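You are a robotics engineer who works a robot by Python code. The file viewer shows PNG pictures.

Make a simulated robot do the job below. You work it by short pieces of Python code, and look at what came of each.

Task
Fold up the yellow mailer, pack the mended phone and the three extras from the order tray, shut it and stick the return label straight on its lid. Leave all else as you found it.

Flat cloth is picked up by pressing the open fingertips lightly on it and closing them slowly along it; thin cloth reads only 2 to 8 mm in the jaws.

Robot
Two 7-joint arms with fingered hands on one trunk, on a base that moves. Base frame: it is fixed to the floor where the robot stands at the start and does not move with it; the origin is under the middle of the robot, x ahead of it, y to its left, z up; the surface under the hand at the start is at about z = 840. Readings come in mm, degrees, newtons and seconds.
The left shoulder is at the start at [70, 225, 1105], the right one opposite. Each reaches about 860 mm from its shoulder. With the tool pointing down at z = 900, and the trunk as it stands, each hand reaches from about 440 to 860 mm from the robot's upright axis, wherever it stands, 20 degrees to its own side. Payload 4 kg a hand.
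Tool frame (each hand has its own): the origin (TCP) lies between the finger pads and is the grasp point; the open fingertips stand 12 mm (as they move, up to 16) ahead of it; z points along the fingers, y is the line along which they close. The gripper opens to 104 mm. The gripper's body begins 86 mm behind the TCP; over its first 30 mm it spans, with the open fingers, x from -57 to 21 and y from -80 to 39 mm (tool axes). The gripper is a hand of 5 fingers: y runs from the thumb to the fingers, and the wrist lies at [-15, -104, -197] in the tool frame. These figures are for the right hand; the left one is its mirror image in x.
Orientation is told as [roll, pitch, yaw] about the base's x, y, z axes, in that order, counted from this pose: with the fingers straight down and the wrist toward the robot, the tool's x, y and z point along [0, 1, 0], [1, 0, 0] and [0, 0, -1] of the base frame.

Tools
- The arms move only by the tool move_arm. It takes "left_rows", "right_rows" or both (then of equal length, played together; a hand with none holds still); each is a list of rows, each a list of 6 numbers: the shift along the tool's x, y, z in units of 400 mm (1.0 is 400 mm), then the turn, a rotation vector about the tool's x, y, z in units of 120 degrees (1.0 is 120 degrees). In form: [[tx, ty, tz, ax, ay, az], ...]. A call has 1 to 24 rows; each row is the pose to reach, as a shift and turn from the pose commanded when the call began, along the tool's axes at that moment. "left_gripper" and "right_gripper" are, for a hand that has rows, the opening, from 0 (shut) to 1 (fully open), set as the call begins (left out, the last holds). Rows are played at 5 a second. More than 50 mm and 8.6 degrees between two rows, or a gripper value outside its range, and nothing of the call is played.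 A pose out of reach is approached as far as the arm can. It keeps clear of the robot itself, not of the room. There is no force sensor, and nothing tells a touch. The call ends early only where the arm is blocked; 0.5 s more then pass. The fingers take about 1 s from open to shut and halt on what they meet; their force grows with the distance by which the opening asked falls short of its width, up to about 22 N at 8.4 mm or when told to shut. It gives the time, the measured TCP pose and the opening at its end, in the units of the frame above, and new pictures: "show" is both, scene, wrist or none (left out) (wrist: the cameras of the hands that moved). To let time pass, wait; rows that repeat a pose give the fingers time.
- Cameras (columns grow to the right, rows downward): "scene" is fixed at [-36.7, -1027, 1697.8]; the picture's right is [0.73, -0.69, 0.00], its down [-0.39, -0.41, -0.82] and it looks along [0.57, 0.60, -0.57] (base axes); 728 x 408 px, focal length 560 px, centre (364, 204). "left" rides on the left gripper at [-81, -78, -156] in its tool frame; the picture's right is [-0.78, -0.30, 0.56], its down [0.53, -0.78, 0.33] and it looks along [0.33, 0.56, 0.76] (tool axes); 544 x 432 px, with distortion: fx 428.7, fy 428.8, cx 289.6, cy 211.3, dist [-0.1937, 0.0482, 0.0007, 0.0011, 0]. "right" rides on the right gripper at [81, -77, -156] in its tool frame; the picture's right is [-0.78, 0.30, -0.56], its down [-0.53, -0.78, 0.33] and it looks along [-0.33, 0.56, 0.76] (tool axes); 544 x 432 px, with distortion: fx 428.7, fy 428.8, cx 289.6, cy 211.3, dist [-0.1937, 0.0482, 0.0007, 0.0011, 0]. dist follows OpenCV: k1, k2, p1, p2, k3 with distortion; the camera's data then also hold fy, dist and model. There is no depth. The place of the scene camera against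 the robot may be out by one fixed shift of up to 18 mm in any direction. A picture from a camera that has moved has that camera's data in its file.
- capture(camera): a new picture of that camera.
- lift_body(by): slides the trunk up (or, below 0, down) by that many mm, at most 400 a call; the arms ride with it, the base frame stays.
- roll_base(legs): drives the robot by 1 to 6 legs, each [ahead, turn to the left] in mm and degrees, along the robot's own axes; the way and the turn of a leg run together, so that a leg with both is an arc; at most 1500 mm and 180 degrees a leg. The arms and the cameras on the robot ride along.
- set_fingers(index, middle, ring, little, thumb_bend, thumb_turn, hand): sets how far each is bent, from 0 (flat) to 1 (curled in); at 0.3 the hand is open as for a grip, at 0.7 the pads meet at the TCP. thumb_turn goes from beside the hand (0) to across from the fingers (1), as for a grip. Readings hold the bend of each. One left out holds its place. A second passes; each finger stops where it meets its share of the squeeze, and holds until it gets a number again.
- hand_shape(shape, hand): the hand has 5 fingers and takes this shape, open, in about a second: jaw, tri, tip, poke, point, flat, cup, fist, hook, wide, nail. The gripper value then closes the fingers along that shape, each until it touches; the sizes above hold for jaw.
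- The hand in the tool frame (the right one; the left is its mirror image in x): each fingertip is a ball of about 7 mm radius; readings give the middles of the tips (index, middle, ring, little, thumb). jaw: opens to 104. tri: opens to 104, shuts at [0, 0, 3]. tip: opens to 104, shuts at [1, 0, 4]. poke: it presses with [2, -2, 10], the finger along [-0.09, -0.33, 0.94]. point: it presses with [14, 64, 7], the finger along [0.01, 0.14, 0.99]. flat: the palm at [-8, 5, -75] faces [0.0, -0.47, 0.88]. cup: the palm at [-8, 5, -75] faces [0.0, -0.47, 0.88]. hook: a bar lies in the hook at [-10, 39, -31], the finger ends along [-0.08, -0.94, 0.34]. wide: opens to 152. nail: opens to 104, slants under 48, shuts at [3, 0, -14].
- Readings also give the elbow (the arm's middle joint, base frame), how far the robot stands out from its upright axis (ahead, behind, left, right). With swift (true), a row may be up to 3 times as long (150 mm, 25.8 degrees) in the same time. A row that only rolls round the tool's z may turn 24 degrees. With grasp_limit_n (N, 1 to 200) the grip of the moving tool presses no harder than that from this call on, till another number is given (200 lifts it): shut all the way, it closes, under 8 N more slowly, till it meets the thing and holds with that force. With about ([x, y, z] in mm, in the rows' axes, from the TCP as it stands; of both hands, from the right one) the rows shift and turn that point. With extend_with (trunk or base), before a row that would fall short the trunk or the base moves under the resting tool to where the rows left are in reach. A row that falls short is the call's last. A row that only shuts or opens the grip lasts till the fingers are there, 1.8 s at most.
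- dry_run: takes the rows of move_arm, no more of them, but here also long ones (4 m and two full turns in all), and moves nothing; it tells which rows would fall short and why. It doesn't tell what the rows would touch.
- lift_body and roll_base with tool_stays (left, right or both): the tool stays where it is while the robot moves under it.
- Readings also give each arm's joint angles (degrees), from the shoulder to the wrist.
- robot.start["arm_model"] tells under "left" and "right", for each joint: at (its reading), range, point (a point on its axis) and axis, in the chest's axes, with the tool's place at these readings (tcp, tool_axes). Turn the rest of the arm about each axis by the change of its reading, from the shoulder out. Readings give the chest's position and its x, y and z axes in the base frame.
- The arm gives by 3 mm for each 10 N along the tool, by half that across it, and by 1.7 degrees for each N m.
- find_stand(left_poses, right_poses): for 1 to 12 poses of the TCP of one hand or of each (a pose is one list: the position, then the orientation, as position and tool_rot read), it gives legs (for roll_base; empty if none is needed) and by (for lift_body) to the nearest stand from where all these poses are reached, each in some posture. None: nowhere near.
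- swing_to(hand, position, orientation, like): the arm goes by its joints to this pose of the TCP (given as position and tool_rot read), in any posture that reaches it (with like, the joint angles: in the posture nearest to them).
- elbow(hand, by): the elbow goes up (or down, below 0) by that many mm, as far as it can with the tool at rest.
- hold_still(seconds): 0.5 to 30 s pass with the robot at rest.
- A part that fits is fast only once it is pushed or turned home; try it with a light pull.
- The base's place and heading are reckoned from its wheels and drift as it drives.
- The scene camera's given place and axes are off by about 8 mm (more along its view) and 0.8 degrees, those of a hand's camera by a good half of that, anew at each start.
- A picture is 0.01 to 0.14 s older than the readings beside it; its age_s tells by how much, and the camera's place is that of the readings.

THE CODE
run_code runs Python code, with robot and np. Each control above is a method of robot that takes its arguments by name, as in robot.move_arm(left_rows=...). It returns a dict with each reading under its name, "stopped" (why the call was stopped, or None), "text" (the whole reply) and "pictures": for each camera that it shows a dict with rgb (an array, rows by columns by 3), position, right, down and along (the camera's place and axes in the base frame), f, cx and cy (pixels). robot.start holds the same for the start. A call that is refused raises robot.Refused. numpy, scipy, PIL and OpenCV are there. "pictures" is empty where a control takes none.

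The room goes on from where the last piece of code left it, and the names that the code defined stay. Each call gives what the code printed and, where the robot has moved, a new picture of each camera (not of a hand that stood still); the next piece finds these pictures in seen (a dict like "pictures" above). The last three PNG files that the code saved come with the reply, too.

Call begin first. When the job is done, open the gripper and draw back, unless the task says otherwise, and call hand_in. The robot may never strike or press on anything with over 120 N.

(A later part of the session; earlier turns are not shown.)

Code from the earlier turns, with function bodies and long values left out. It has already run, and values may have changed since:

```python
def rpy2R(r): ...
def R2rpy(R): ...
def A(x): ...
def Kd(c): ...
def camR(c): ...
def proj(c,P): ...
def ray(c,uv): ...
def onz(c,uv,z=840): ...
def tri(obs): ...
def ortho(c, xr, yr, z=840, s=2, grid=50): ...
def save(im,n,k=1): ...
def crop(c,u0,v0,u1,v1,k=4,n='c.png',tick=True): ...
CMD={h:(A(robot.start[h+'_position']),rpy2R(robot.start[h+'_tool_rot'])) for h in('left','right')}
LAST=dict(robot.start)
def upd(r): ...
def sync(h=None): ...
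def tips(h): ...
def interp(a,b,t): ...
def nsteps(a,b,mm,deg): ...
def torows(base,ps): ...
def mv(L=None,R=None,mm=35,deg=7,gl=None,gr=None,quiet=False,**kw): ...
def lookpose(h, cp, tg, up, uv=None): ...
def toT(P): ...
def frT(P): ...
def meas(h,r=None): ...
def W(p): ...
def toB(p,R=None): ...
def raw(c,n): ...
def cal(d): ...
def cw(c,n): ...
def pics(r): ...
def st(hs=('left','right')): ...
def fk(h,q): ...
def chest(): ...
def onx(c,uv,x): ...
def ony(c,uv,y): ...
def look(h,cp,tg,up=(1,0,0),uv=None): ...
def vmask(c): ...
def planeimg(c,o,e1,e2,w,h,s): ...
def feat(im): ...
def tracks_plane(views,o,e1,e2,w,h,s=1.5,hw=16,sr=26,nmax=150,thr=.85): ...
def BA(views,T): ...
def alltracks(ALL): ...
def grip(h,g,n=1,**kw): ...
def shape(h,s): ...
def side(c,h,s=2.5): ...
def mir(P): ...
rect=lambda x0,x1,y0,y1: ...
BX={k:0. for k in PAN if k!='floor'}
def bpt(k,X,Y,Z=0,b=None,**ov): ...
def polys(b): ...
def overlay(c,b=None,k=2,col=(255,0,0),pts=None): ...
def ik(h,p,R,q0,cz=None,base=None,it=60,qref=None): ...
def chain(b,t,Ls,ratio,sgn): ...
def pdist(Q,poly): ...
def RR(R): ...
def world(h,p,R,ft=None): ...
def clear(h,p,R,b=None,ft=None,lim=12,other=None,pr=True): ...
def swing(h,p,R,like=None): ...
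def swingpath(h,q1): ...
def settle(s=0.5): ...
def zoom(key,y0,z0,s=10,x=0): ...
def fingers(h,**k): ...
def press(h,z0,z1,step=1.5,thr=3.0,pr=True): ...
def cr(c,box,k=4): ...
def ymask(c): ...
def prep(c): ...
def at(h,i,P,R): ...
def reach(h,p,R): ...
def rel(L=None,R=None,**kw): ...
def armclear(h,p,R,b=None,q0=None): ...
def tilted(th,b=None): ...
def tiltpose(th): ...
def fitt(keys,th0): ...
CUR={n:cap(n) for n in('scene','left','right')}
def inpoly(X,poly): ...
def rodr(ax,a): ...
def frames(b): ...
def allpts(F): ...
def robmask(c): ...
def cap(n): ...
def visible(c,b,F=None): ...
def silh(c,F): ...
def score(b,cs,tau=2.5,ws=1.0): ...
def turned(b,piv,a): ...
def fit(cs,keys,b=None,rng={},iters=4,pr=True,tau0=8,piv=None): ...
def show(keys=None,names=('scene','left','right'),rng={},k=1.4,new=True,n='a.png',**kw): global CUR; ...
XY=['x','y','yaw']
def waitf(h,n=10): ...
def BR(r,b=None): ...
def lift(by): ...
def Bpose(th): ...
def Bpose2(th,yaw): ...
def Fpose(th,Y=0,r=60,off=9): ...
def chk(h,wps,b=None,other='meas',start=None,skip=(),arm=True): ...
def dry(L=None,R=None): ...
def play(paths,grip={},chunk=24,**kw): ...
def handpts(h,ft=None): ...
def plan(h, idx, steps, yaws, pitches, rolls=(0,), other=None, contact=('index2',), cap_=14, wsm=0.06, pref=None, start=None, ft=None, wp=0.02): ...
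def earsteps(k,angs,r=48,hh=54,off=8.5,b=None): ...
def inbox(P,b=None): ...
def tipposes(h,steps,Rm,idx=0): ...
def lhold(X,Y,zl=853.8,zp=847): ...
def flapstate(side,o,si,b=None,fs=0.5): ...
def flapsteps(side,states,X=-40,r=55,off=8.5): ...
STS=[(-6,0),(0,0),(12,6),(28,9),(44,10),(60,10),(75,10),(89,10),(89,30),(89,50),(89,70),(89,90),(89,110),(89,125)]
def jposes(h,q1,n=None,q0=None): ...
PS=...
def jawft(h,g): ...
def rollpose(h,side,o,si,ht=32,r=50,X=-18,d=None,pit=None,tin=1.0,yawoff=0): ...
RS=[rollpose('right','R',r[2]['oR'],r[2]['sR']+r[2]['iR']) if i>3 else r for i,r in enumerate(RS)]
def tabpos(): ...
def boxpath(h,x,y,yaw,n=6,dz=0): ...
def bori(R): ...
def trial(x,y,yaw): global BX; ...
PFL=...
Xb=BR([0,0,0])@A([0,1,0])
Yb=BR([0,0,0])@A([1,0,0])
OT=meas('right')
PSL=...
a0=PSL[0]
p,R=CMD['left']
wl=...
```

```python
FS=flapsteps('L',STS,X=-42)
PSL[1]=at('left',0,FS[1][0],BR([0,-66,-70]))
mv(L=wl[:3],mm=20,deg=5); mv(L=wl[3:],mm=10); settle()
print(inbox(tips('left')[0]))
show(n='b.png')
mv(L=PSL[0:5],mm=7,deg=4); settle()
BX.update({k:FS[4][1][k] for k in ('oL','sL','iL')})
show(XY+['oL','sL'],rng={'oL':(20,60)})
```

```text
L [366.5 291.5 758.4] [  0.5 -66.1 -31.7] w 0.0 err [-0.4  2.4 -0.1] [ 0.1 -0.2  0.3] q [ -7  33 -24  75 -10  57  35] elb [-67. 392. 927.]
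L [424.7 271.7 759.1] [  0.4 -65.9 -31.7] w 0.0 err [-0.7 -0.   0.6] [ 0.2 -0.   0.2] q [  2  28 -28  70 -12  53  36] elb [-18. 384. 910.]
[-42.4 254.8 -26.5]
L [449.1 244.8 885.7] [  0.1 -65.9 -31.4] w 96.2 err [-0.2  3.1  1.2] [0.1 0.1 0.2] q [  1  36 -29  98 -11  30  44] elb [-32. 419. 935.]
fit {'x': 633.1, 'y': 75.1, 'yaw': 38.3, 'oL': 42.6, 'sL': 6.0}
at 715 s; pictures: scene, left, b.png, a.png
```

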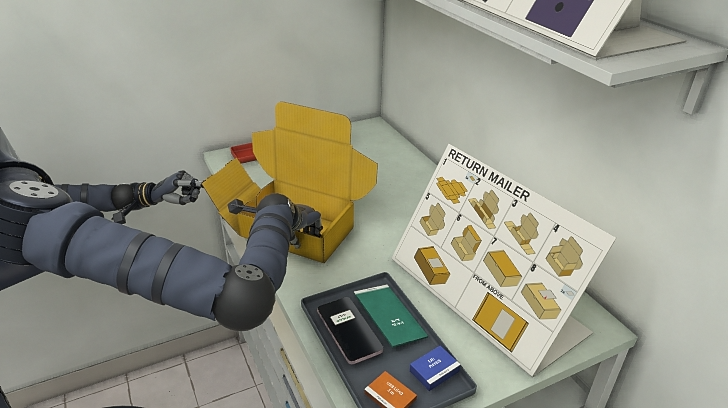

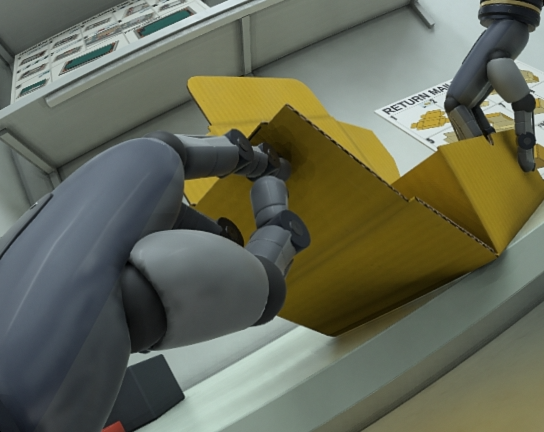

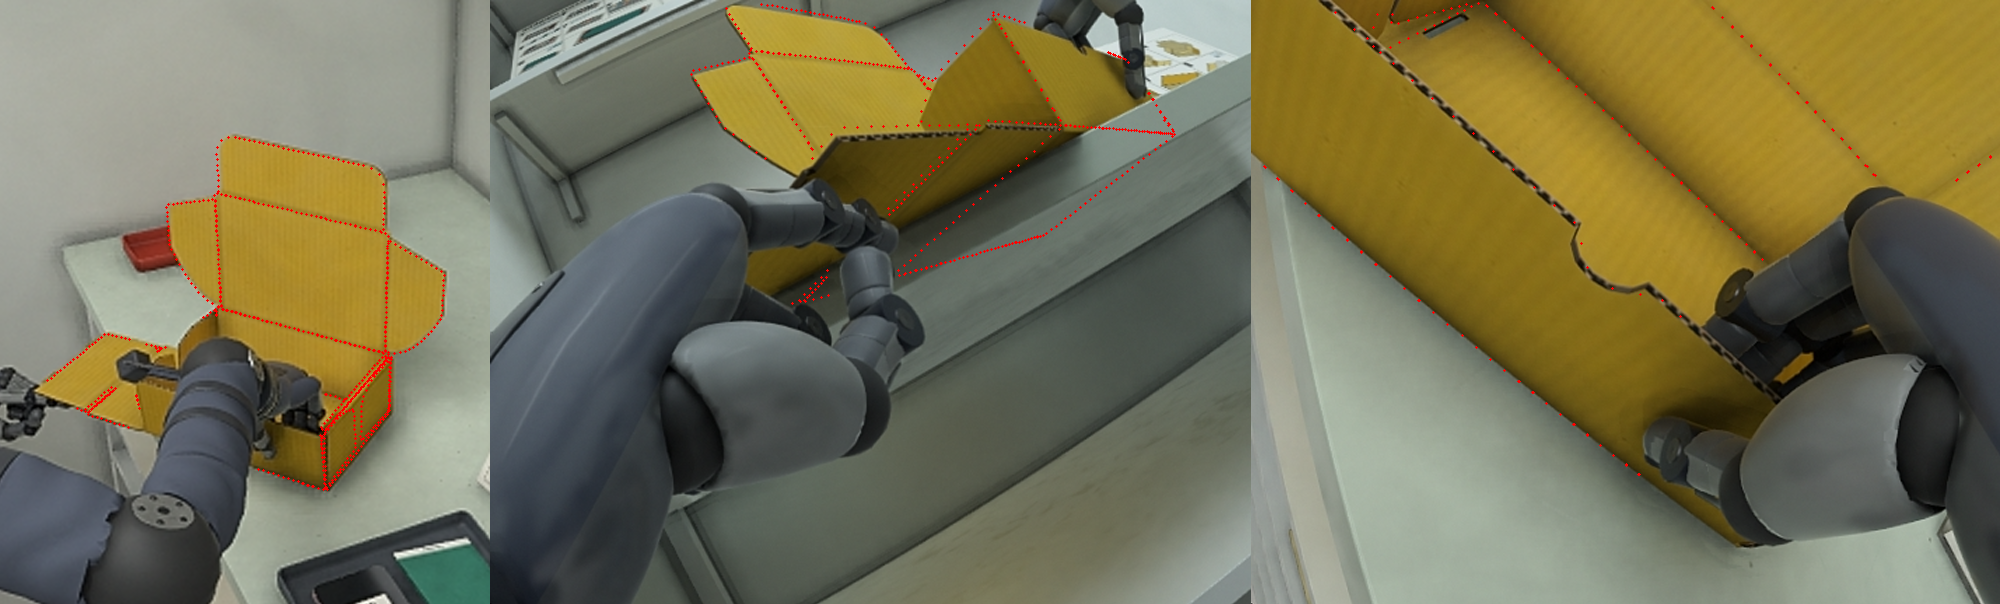

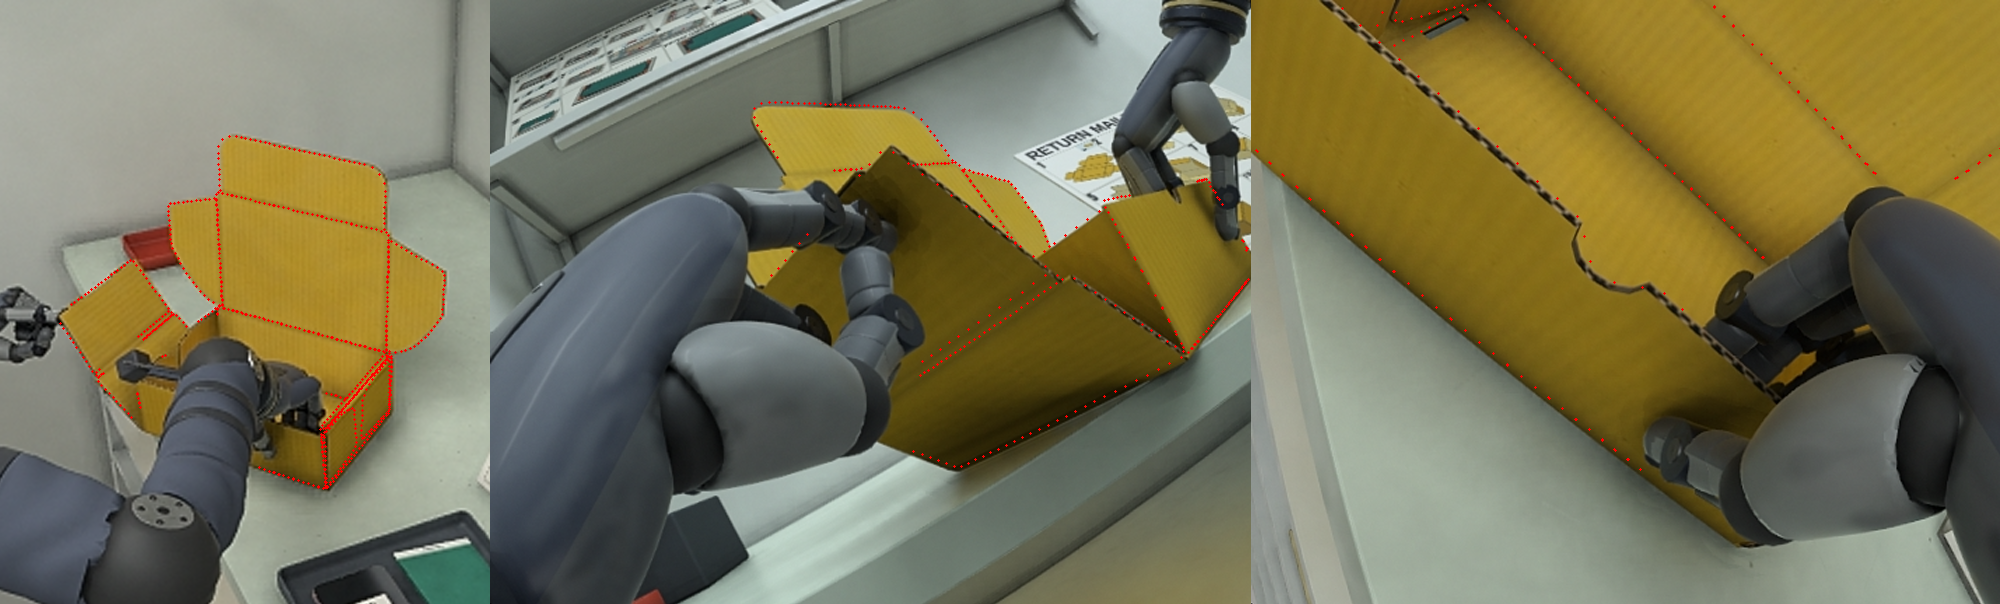

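```python
mv(L=PSL[5:11],mm=7,deg=4); settle()
BX.update({k:FS[10][1][k] for k in ('oL','sL','iL')})
show(XY+['F','oL','sL','eFL','eBL'])
```

```text
L [506.7 134.4 934.9] [ -0.1 -18.2 -21.2] w 0.0 err [-0.1  0.8 -0.6] [-0.2 -0.2  0.3] q [ 49  30 -65 114  26 -59  39] elb [ 180.  445. 1020.]
fit {'x': 631.3, 'y': 73.1, 'yaw': 38.0, 'F': 85.3, 'oL': 89.8, 'sL': 30.9, 'eFL': 83.2, 'eBL': 83.3}
at 721 s; pictures: scene, left, a.png
```

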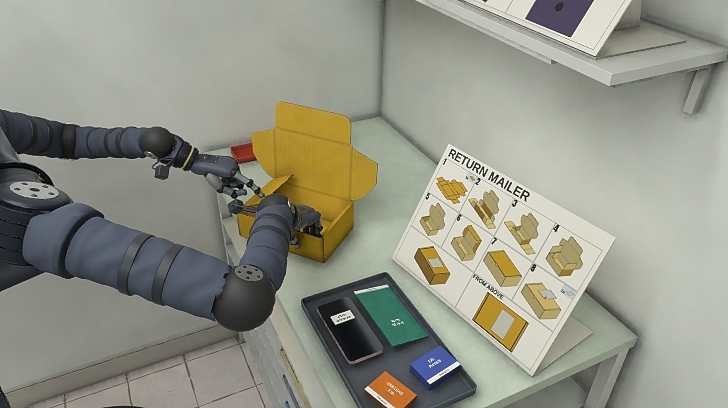

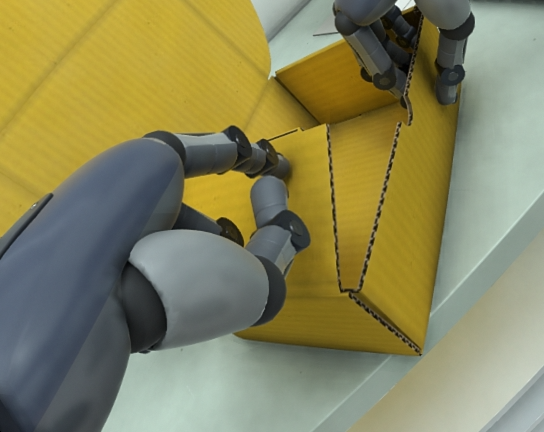

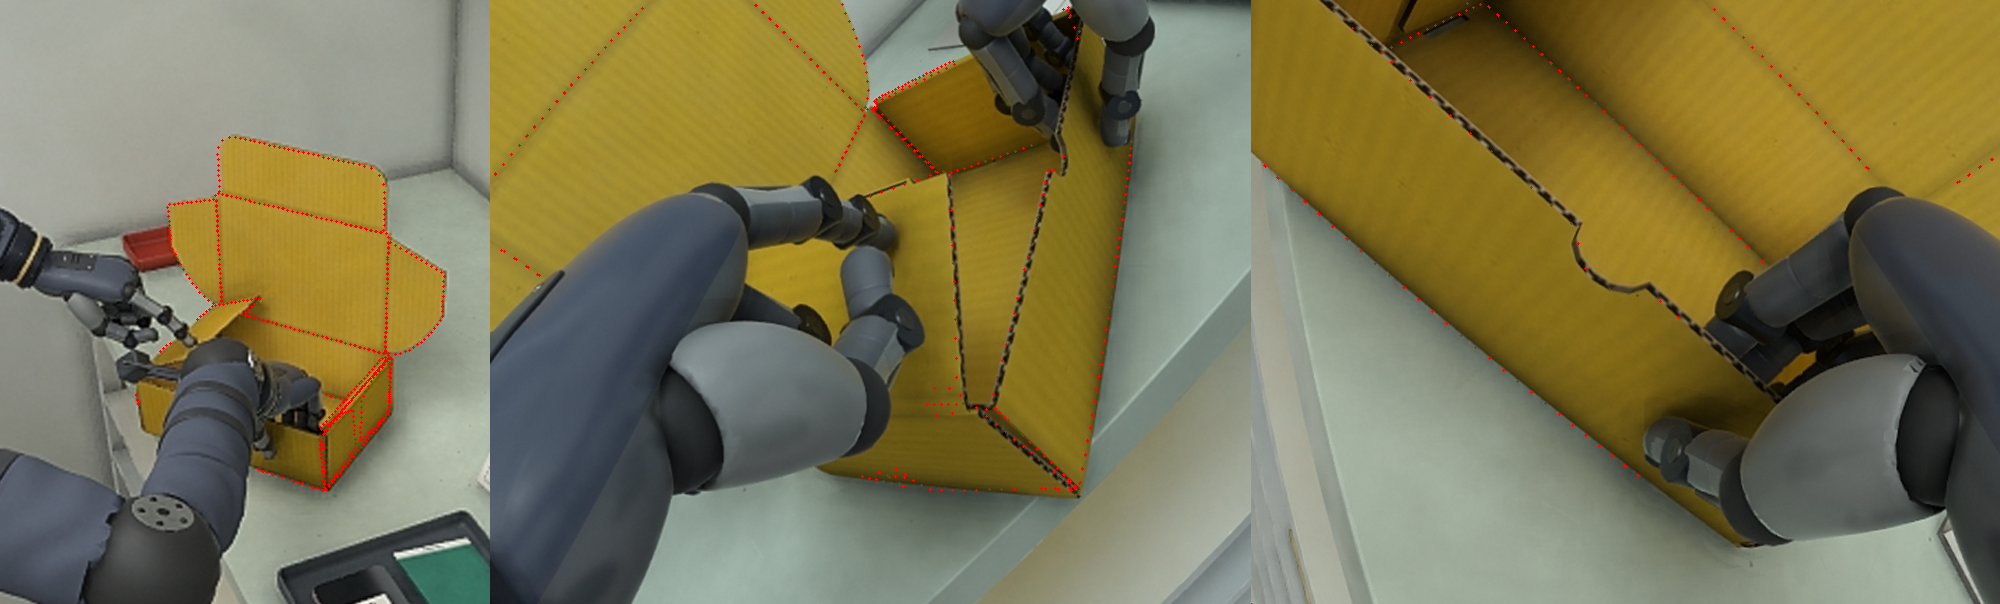

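```python
BX.update(eFL=91,eBL=91)
mv(L=PSL[11:],mm=6,deg=4); settle()
BX.update({k:FS[13][1][k] for k in ('oL','sL','iL')})
show(XY+['F','oL','sL','iL'],n='b.png')
mv(L=[PSL[12],PSL[11],PSL[10],(PSL[10][0]+40*Yb+A([0,0,10]),BR([0,-28,-62])),(PSL[10][0]+105*Yb+A([0,0,25]),BR([0,-35,-70]))],mm=12,deg=4); settle()
BX.update(oL=66,sL=55,iL=20)
show(XY+['F','B','oL','sL','iL'],rng={'oL':(50,85),'sL':(30,80)})
```

```text
L [502.4 121.9 917.4] [ -0.2  13.6 -11.5] w 0.2 err [-0.7  0.6  0.6] [-0.3 -0.4  0.1] q [ 62  14 -68  94  48 -87  41] elb [ 261.  379. 1064.]
fit {'x': 631.0, 'y': 73.7, 'yaw': 38.3, 'F': 85.5, 'oL': 88.5, 'sL': 79.9, 'iL': 38.8}
L [447.9 208.5 958.9] [  0.2 -34.  -30.2] w 0.0 err [-0.4  1.1  0.9] [ 0.1 -0.3  0.2] q [ 40  56 -62 126  27 -26  36] elb [  53.  525. 1060.]
R [603.2 -15.8 883.1] [ 0.1 -8.7 47.3] w 0.6 err [1.9 0.3 6.1] [ 0.6 -0.4  0.3] q [ 64  56 -83 104  50 -38  31] elb [ 383. -394. 1125.]
Traceback (most recent call last):
  File "code119", line 5, in <module>
    mv(L=[PSL[12],PSL[11],PSL[10],(PSL[10][0]+40*Yb+A([0,0,10]),BR([0,-28,-62])),(PSL[10][0]+105*Yb+A([0,0,25]),BR([0,-35,-70]))],mm=12,deg=4); settle()
    ~~^^^^^^^^^^^^^^^^^^^^^^^^^^^^^^^^^^^^^^^^^^^^^^^^^^^^^^^^^^^^^^^^^^^^^^^^^^^^^^^^^^^^^^^^^^^^^^^^^^^^^^^^^^^^^^^^^^^^^^^^^^^^^^^^^^^^^^^^
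  File "code3", line 59, in mv
    r=play(paths,g,**kw)
  File "code61", line 26, in play
    if 'left' in paths and e1>ELB and e1>e0+1: st(); raise RuntimeError('left elbow near wall')
                                                     ^^^^^^^^^^^^^^^^^^^^^^^^^^^^^^^^^^^^^^^^^^
RuntimeError: left elbow near wall
at 729 s; pictures: scene, left, b.png
```

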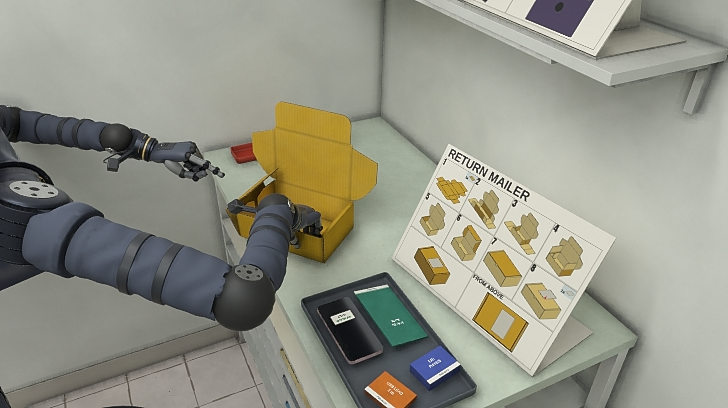

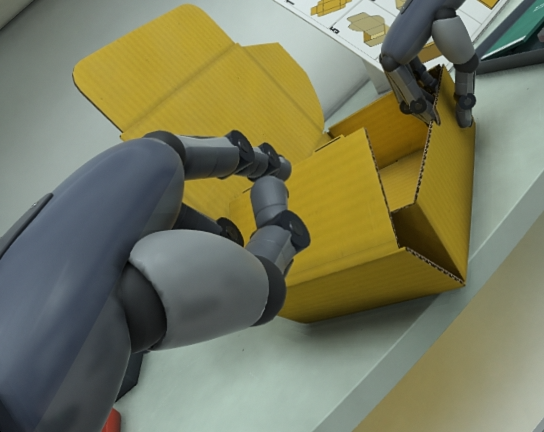

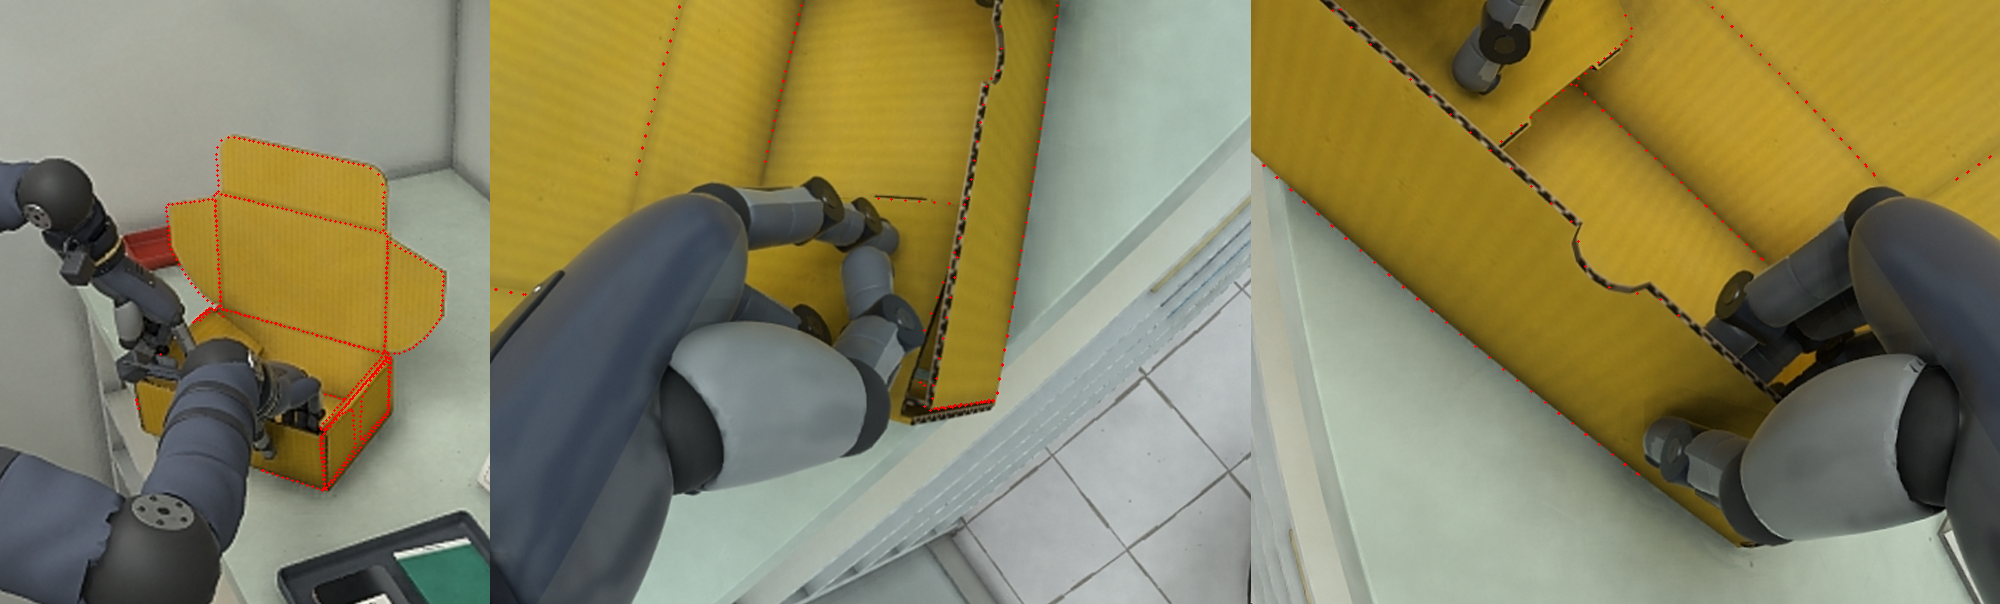

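```python
r=robot.elbow(hand='left',by=-110); upd(r); st(['left'])
BX.update(oL=66,sL=55,iL=20)
show(XY+['F','B','oL','sL','iL'],rng={'oL':(50,85),'sL':(30,80)})
clear('left',*CMD['left'],ft=jawft('left',1.0),lim=40)
seq=[(r[2]['oR'],r[2]['sR']+r[2]['iR']) for r in RS]
def mkroll(side,h,yawoff=0):
    out=[]
    for i,(o,si) in enumerate(seq):
        if i<4: out.append(rollpose(h,side,o,si,d=0.68*104+14.5,pit=RS[i][3],yawoff=yawoff))
        else: out.append(rollpose(h,side,o,si,yawoff=yawoff))
    return out
LS=mkroll('L','left')
q=LAST['left_joint angles']
for r in LS:
    q,e,el=ik('left',*r[0],q); print(q.round(),round(e),el.round(),round(r[1],2),round(r[3]),end=' ')
    res=clear('left',r[0][0],RR(r[0][1]),b=r[2],ft=jawft('left',r[1]),other=OT,lim=10)
```

```text
L [448.4 207.2 959.7] [  0.3 -33.9 -30.2] w 0.0 err [ 0.1 -0.2  1.7] [ 0.2 -0.2  0.3] q [ 15  38 -28 125  46 -43  -2] elb [ 27. 448. 954.]
fit {'x': 630.1, 'y': 74.4, 'yaw': 37.9, 'F': 85.5, 'B': 84.6, 'oL': 64.1, 'sL': 105.3, 'iL': -33.3}
   l [448.3 207.3 958. ] 
[ 31.  33. -40.  93. 111. -37. -66.] 0 [103. 445. 972.] 0.68 -45    l [520.6 185.7 932.9] iL/index2:-1
[ 32.  32. -41.  92. 110. -37. -66.] 0 [111. 439. 971.] 0.68 -45    l [528.  176.3 930.1] iL/index2:-1
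[ 35.  29. -44.  90. 107. -35. -64.] 0 [129. 430. 972.] 0.68 -44    l [542.3 157.9 927.1] iL/middle2:-1
[ 37.  26. -47.  87. 104. -34. -61.] 0 [147. 420. 975.] 0.68 -42    l [555.4 141.  917.3] iL/index2:-1 oL/thumb2:3 eFL/thumb2:5
[ 36.  25. -47.  85. 104. -34. -64.] 0 [147. 413. 969.] 0.68 -42    l [558.3 137.3 906. ] iL/index2:-1 oL/thumb2:-1 eFL/thumb2:1
[ 42.  27. -54.  85.  97. -34. -52.] 0 [162. 426. 990.] 0.62 -36    l [558.7 136.8 900.5] oL/thumb2:-1 iL/middle2:-1 eFL/thumb2:1
[ 47.  27. -59.  86.  89. -35. -41.] 0 [ 178.  433. 1010.] 0.55 -29    l [558.5 137.1 895. ] oL/thumb2:-1 iL/index2:-1 eFL/thumb2:1
[ 51.  27. -63.  86.  84. -38. -34.] 0 [ 191.  435. 1023.] 0.48 -23    l [557.7 138.1 890.7] oL/thumb2:-1 iL/index2:-1 eFL/thumb2:0
[ 54.  26. -65.  85.  80. -42. -28.] 0 [ 202.  433. 1035.] 0.42 -18    l [556.5 139.6 886.9] oL/thumb2:-1 iL/index2:-1 eFL/thumb2:0
[ 56.  25. -67.  84.  78. -46. -24.] 0 [ 213.  430. 1044.] 0.35 -13    l [555.1 141.4 883.9] oL/thumb2:-1 iL/index2:-1 eFL/thumb2:0
[ 59.  24. -69.  83.  76. -50. -21.] 0 [ 223.  426. 1053.] 0.29 -9    l [553.5 143.5 881.3] oL/thumb2:-1 iL/index2:-1 eFL/thumb2:0
[ 61.  23. -70.  82.  75. -54. -19.] 0 [ 233.  421. 1061.] 0.23 -4    l [551.8 145.7 879.4] oL/thumb2:-1 iL/index2:-1 eFL/thumb2:0
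[ 63.  21. -72.  80.  74. -57. -17.] 0 [ 243.  414. 1070.] 0.17 0    l [550.  148.  877.9] oL/thumb2:-1 iL/index2:-1 eFL/thumb2:0
[ 65.  19. -73.  79.  74. -61. -16.] 0 [ 252.  407. 1077.] 0.11 5    l [548.3 150.2 876.9] oL/thumb2:-1 iL/index2:-0 eFL/thumb2:0 eBL/ring2:10
[ 66.  18. -75.  77.  73. -64. -15.] 0 [ 259.  401. 1083.] 0.07 8    l [547.1 151.7 876.4] oL/thumb2:-1 iL/index2:-0 eFL/thumb2:0 eBL/ring2:5 sL/thumb0:9
at 730 s; pictures: scene, a.png
```

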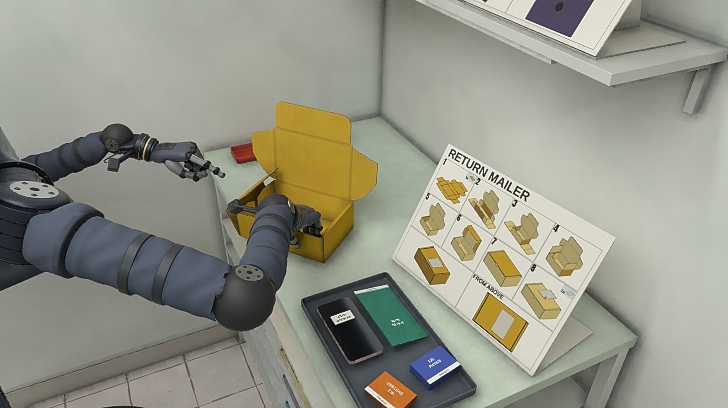

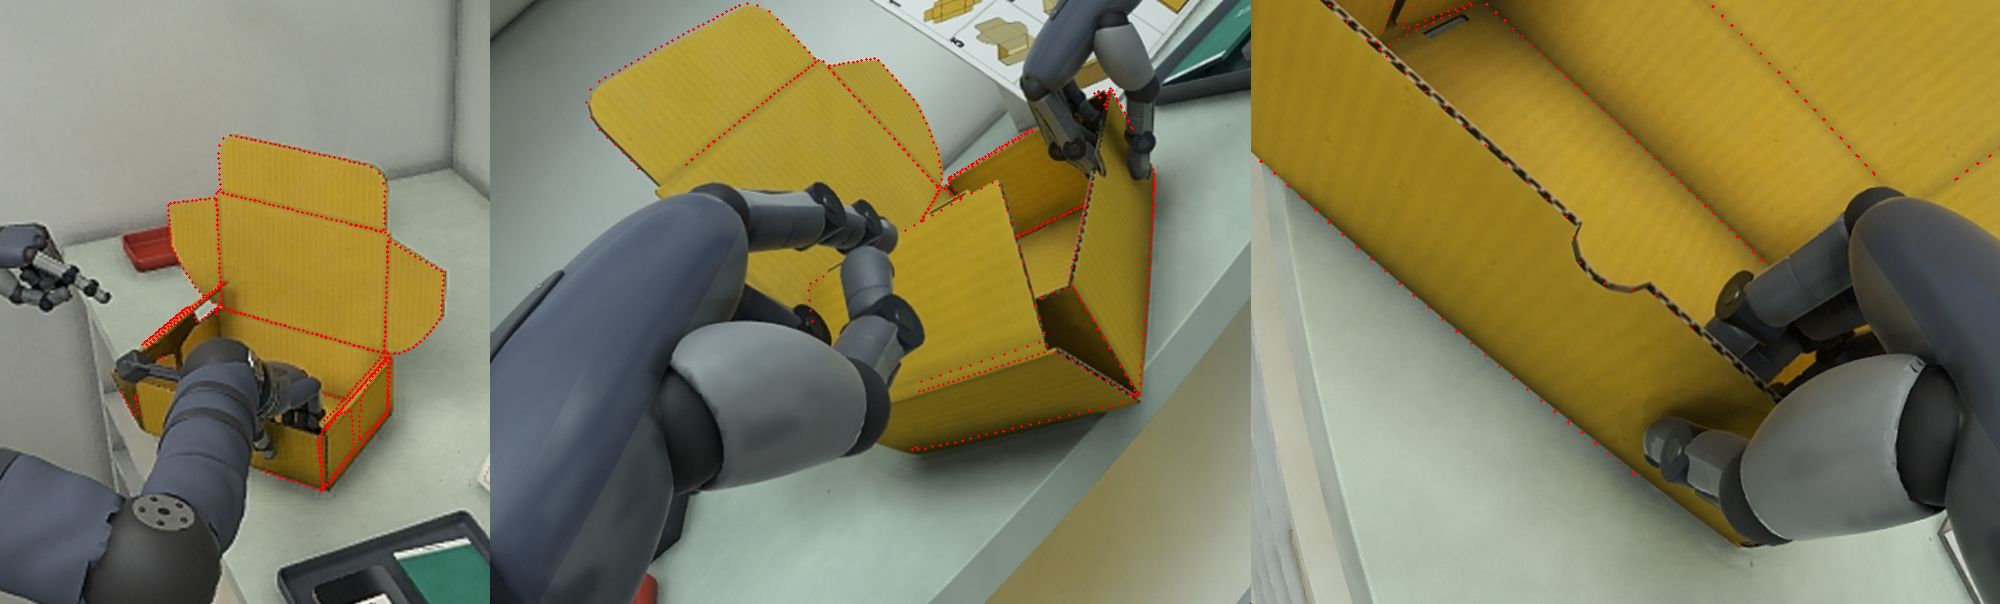

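```python
BX.update(oL=64,sL=54,iL=18,x=630.8,y=73.8,yaw=38.1)
shape('left','jaw'); waitf('left'); grip('left',0.68); waitf('left')
LS=mkroll('L','left'); a0=LS[0][0]
wl=[(a0[0]+15*Yb+A([0,0,25]),a0[1]),a0]
chk('left',wl); print(dry(L=wl+[r[0] for r in LS[1:]]))
mv(L=wl,mm=15,deg=5); settle()
for r in LS[1:5]:
    mv(L=r[0],mm=8,deg=4); settle()
BX.update({k:LS[4][2][k] for k in ['oL','sL','iL']})
show(XY+['oL','sL'])
```

```text
left jaw [[-6.0, 59.1, 3.5], [10.8, 58.4, 3.5], [27.4, 59.2, 0.3], [42.5, 57.7, -18.9], [0.1, -59.4, 1.4]]
left jaw [[-6.5, 42.2, 3.4], [10.8, 43.1, 4.1], [28.0, 42.9, 0.4], [42.3, 44.1, -13.0], [0.0, -43.4, 2.9]]
chk l iL/middle2:3@[521 185 933] ikerr 0 elbv 473 q [ 29  31 -37  93 107 -39 -65]
dry: every row is in reach
True
L [522.8 184.9 933. ] [  0.  -45.1 -51.9] w 70.0 err [1.9 0.1 0.1] [-0.1 -0.1 -0. ] q [ 28  29 -34  93 104 -42 -64] elb [103. 425. 953.]
L [528.5 175.4 931. ] [  0.  -45.  -51.8] w 69.4 err [0.2 0.  0.9] [ 0.  -0.   0.1] q [ 28  28 -35  92 103 -41 -64] elb [107. 419. 955.]
L [542.2 157.  929.4] [  0.2 -44.1 -52.1] w 69.4 err [-0.5 -0.   2.3] [ 0.  -0.2 -0.1] q [ 31  25 -37  90 100 -40 -62] elb [127. 409. 953.]
L [555.6 141.3 916.9] [ -0.  -42.2 -51.8] w 69.4 err [-0.3  1.1 -0.4] [-0.2 -0.1  0.1] q [ 33  23 -40  87  97 -39 -60] elb [140. 401. 958.]
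L [558.3 138.1 907. ] [ -0.  -42.2 -51.8] w 69.6 err [-0.4  1.6  1. ] [0.1 0.  0.1] q [ 33  22 -40  85  97 -39 -62] elb [143. 392. 953.]
fit {'x': 630.0, 'y': 73.7, 'yaw': 38.1, 'oL': 88.3, 'sL': 66.8}
at 743 s; pictures: scene, left, a.png
```

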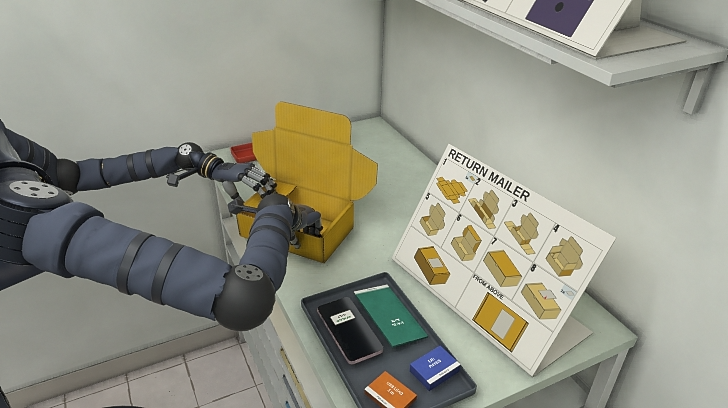

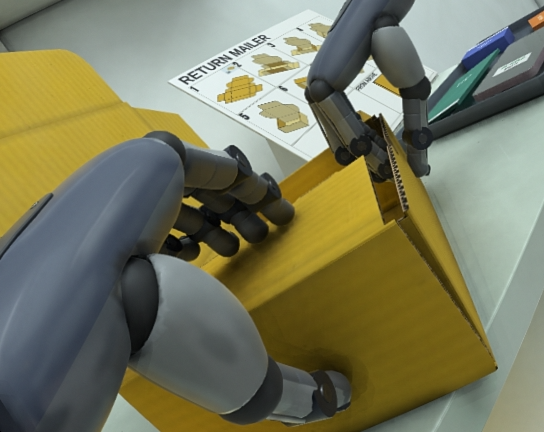

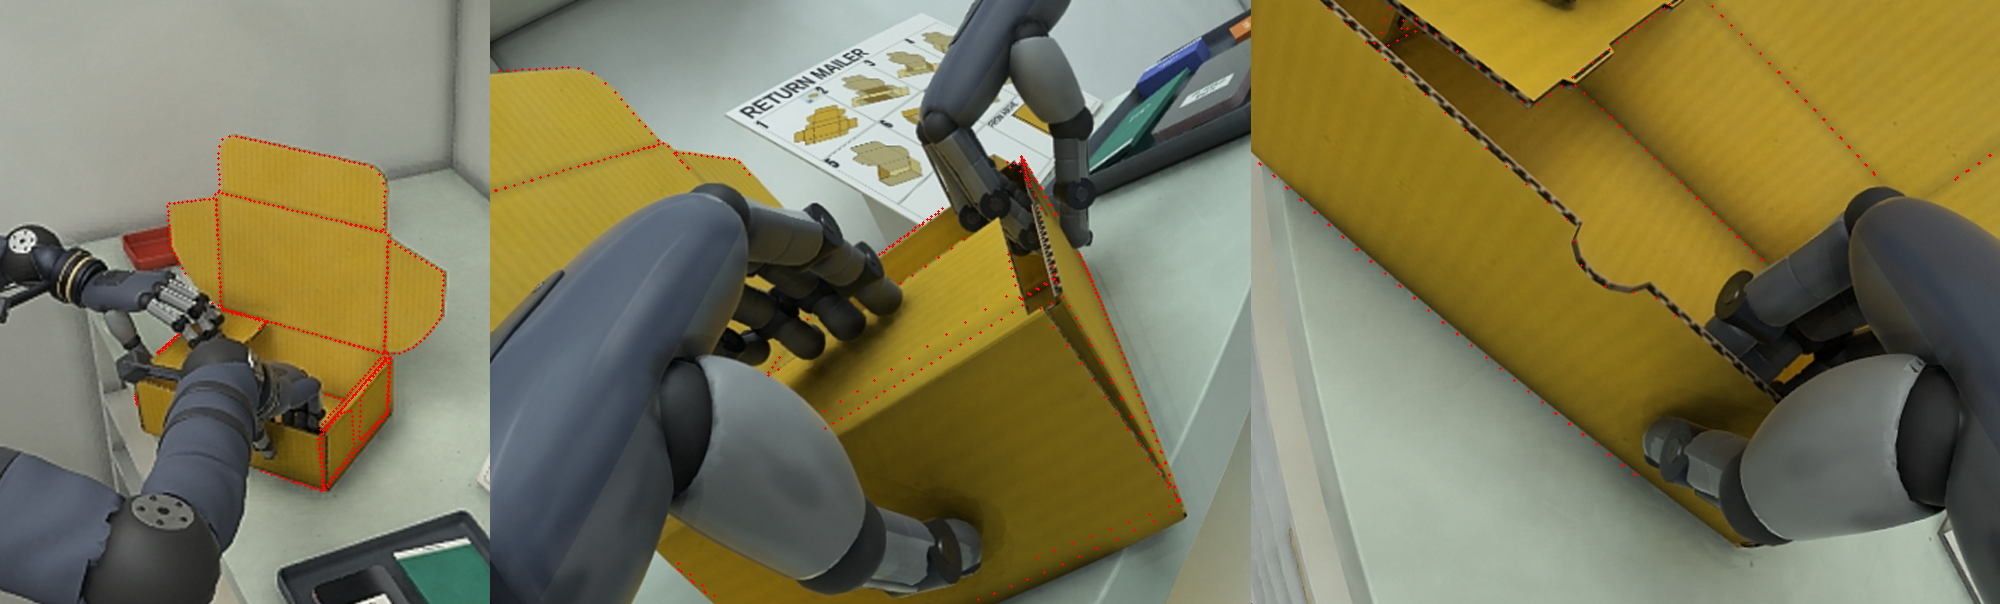

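```python
for r in LS[5:13]:
    mv(L=r[0],gl=r[1],mm=4,deg=3); waitf('left')
BX.update(oL=90,sL=120,iL=40)
print('tips',[inbox(t).round(1) for t in tips('left')])
show(XY+['oL','iL'])
crop(CUR['right'],40,0,340,140,4,'b.png')
```

```text
L [559.2 137.7 900.7] [ -0.1 -35.4 -51.8] w 58.7 err [-0.   1.8  0.2] [0.1 0.2 0. ] q [ 37  23 -45  86  90 -40 -51] elb [155. 406. 971.]
left jaw [[-6.4, 35.5, 3.9], [10.8, 35.9, 4.3], [28.1, 31.0, 0.4], [42.3, 33.6, -12.3], [0.3, -40.3, 4.0]]
L [558.5 138.  895.8] [  0.  -29.3 -51.8] w 52.7 err [-0.4  1.7  0.8] [-0.3 -0.3  0.1] q [ 41  24 -49  86  83 -42 -42] elb [166. 412. 984.]
left jaw [[-6.0, 32.2, 4.2], [11.0, 34.5, 3.2], [27.9, 30.1, 0.7], [42.1, 30.0, -11.8], [0.8, -37.6, 3.1]]
L [558.6 138.3 892.2] [ -0.2 -23.6 -51.6] w 46.4 err [0.4 1.  1.5] [-0.3 -0.   0.2] q [ 44  23 -52  86  78 -45 -35] elb [183. 410. 995.]
left jaw [[-6.5, 28.9, 3.5], [10.8, 29.0, 4.4], [26.8, 28.1, -0.1], [43.0, 26.4, -11.8], [0.0, -34.4, 2.9]]
L [557.5 140.4 888.3] [  0.2 -18.2 -51.8] w 40.5 err [0.5 1.7 1.4] [ 0.1 -0.2  0.2] q [ 47  23 -54  85  74 -49 -30] elb [ 194.  411. 1005.]
left jaw [[-6.1, 26.1, 3.8], [11.5, 27.7, 4.4], [27.2, 25.7, -0.5], [43.2, 23.5, -11.5], [0.1, -30.6, 2.7]]
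L [556.  140.8 883.8] [ -0.2 -13.5 -51.7] w 35.4 err [ 0.5  0.2 -0.1] [-0.2  0.1  0.2] q [ 49  22 -56  84  71 -53 -27] elb [ 201.  410. 1012.]
left jaw [[-5.8, 24.2, 4.2], [10.6, 25.8, 3.6], [26.7, 25.5, 0.0], [42.4, 20.5, -11.5], [-0.2, -28.6, 3.3]]
L [551.5 144.9 880. ] [  0.   -8.5 -51.7] w 27.7 err [-2.4  2.2 -1.3] [0.  0.  0.2] q [ 52  21 -58  83  69 -57 -24] elb [ 212.  409. 1016.]
left jaw [[-5.8, 21.3, 4.3], [11.1, 21.7, 3.7], [26.6, 20.3, 0.6], [43.9, 16.7, -12.1], [-0.1, -23.8, 3.3]]
L [552.5 146.  878.9] [ -0.1  -4.3 -51.6] w 22.8 err [ 0.3  1.2 -0.5] [-0.2 -0.   0.3] q [ 54  19 -59  82  68 -61 -21] elb [ 224.  402. 1030.]
left jaw [[-5.7, 17.5, 3.9], [11.2, 17.9, 4.7], [26.9, 18.0, -0.6], [42.8, 13.8, -12.4], [0.2, -20.9, 2.0]]
L [550.3 146.9 880.3] [  0.    0.  -51.7] w 19.9 err [-0.1 -0.3  2.4] [-0.3 -0.3  0.2] q [ 56  18 -61  81  67 -64 -19] elb [ 234.  398. 1036.]
left jaw [[-5.9, 15.6, 3.7], [11.0, 15.8, 2.8], [26.9, 16.0, 0.1], [41.6, 12.5, -12.4], [-0.4, -18.5, 3.4]]
tips [array([-23.4,  91.4,  33.8]), array([-6.5, 91.2, 34.7]), array([ 9.4, 91.1, 37.3]), array([24.2, 94.6, 49.8]), array([-18. , 125.5,  34.1])]
fit {'x': 628.4, 'y': 75.4, 'yaw': 37.8, 'oL': 93.2, 'iL': 38.2}
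at 763 s; pictures: scene, left, a.png, b.png
```

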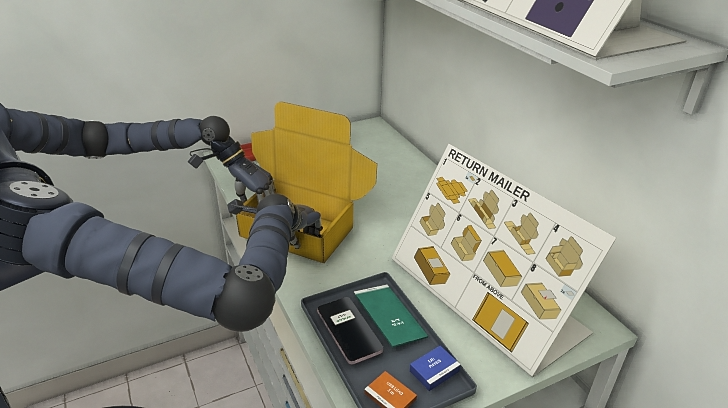

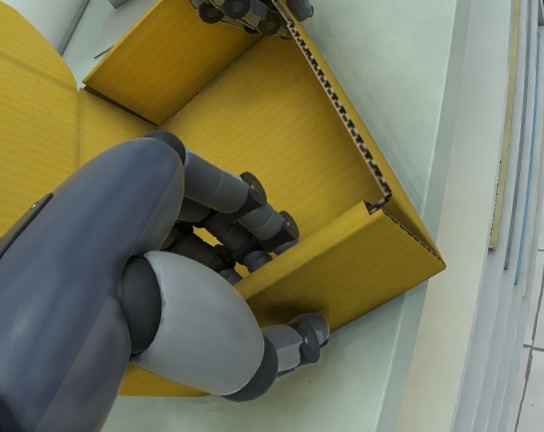

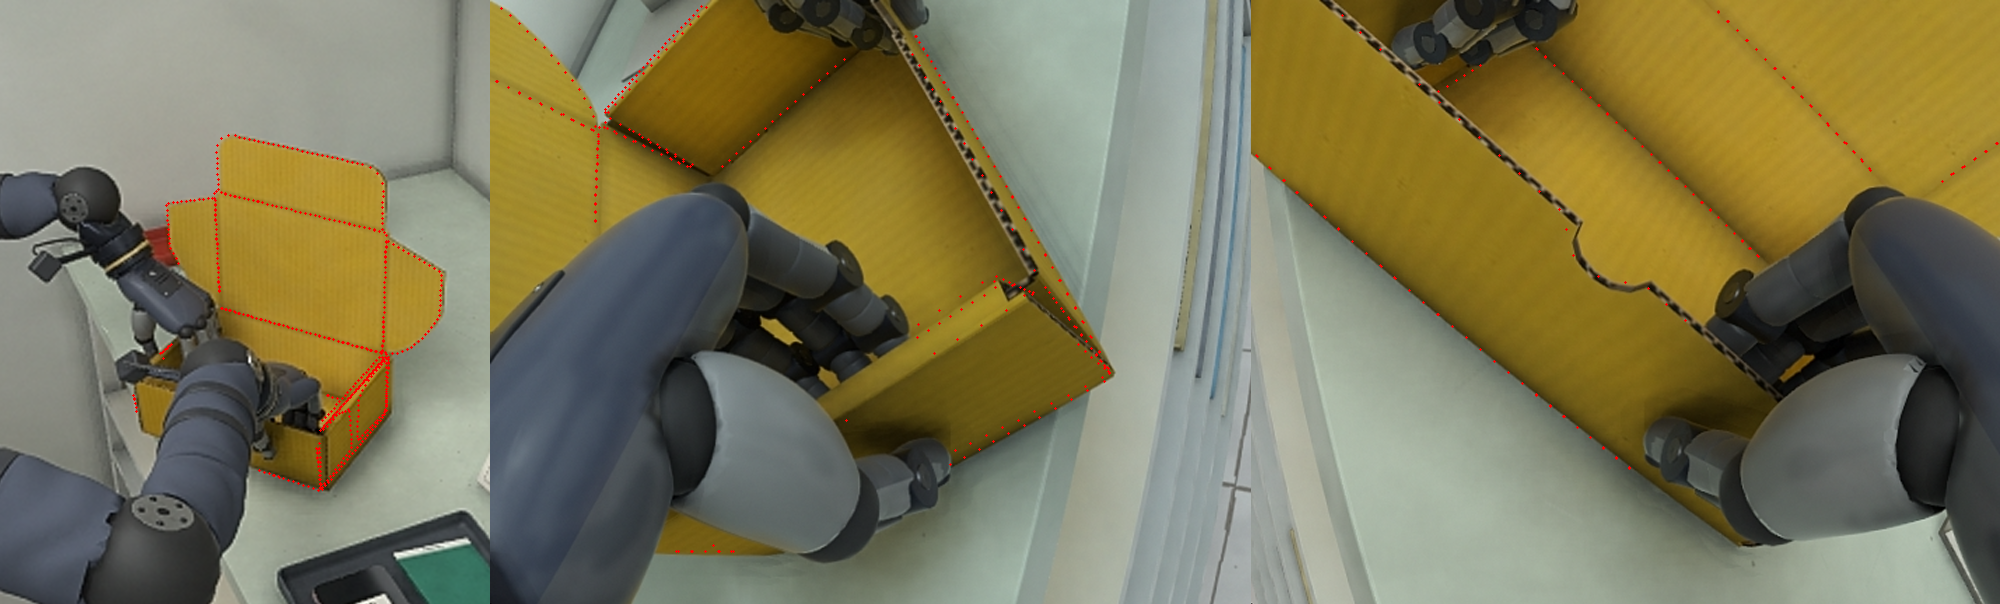

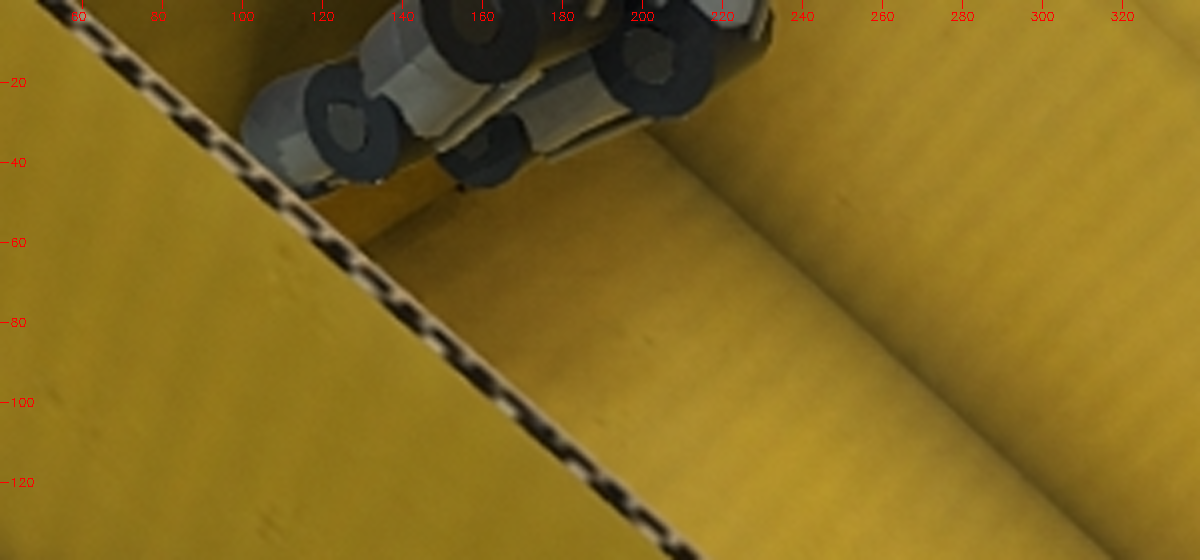

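```python
BX.update(x=630.5,y=74,yaw=38.0,oL=90)
mv(L=LS[13][0],gl=0.0,mm=3,deg=2); waitf('left')
p,R=meas('left'); th=A(LAST['left_fingertips'][4]); T0=p+R@th; print(inbox(T0))
for pit,dy in ((1,0),(-3,0),(-7,0),(-11,0),(-14,0)):
    mv(L=at('left',list(th),T0+dy*Yb,BR([0,pit,-90])),mm=3,deg=2); waitf('left')
print('tips',[inbox(t).round(1) for t in tips('left')])
BX.update(oL=90,sL=90,iL=87)
show(XY+['oL'])
crop(CUR['right'],40,0,340,140,4,'b.png')
```

```text
L [549.8 147.3 880.6] [  0.2   3.8 -52.2] w 17.8 err [ 1.1 -2.1  3.7] [-0.6 -0.7 -0.3] q [ 59  17 -63  79  67 -67 -18] elb [ 248.  394. 1044.]
left jaw [[-6.1, 15.1, 3.7], [11.5, 15.6, 4.0], [27.1, 14.1, -0.2], [42.2, 12.4, -12.1], [0.3, -17.1, 2.4]]
[-18.6 125.7  36.2]
L [548.7 148.3 880.5] [ -0.1   0.8 -52.2] w 15.8 err [-0.1  0.4 -0.8] [-0.2 -0.  -0.2] q [ 57  18 -62  81  68 -65 -19] elb [ 239.  401. 1044.]
left jaw [[-6.1, 15.1, 3.7], [11.5, 15.6, 4.0], [27.1, 14.1, -0.2], [42.2, 12.4, -12.1], [0.3, -17.1, 2.4]]
L [547.8 149.8 881.1] [ -0.   -3.  -52.3] w 15.4 err [-0.8  1.8 -1.4] [-0.   0.  -0.3] q [ 55  20 -60  83  69 -62 -21] elb [ 223.  409. 1037.]
left jaw [[-5.6, 14.2, 4.8], [11.1, 14.9, 3.6], [28.1, 14.0, 0.7], [42.2, 12.4, -12.1], [-0.2, -15.2, 1.6]]
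L [548.3 148.4 882.6] [  0.   -6.9 -51.8] w 15.1 err [-0.2  0.1 -1.1] [0.1 0.1 0.2] q [ 53  22 -59  84  69 -58 -22] elb [ 215.  413. 1026.]
left jaw [[-5.8, 13.7, 4.2], [10.9, 14.1, 4.3], [26.6, 13.5, -1.5], [41.7, 12.1, -12.5], [0.2, -14.5, 2.5]]
L [548.9 147.7 885.2] [  0.1 -10.6 -52.2] w 14.2 err [ 0.6 -0.8  0.3] [ 0.4  0.2 -0.2] q [ 51  23 -57  85  71 -55 -25] elb [ 205.  417. 1020.]
left jaw [[-7.0, 11.9, 4.7], [11.9, 13.1, 2.8], [26.6, 13.5, -1.5], [41.6, 13.1, -12.8], [-0.2, -13.4, 1.3]]
L [548.6 149.4 885.7] [  0.  -13.9 -52.2] w 14.9 err [ 0.5  0.6 -0. ] [ 0.1  0.1 -0.2] q [ 49  24 -56  86  73 -53 -27] elb [ 196.  420. 1014.]
left jaw [[-6.8, 11.7, 3.0], [11.9, 13.1, 2.8], [26.6, 13.5, -1.5], [41.6, 12.9, -11.3], [-0.4, -14.3, 2.4]]
tips [array([-24.8,  97.9,  42.9]), array([-6.1, 96.5, 43.4]), array([ 8.6, 97.1, 47.7]), array([ 23.6, 100. ,  57.1]), array([-18.3, 123.2,  37.2])]
fit {'x': 631.1, 'y': 75.1, 'yaw': 38.7, 'oL': 92.5}
at 773 s; pictures: scene, left, a.png, b.png
```

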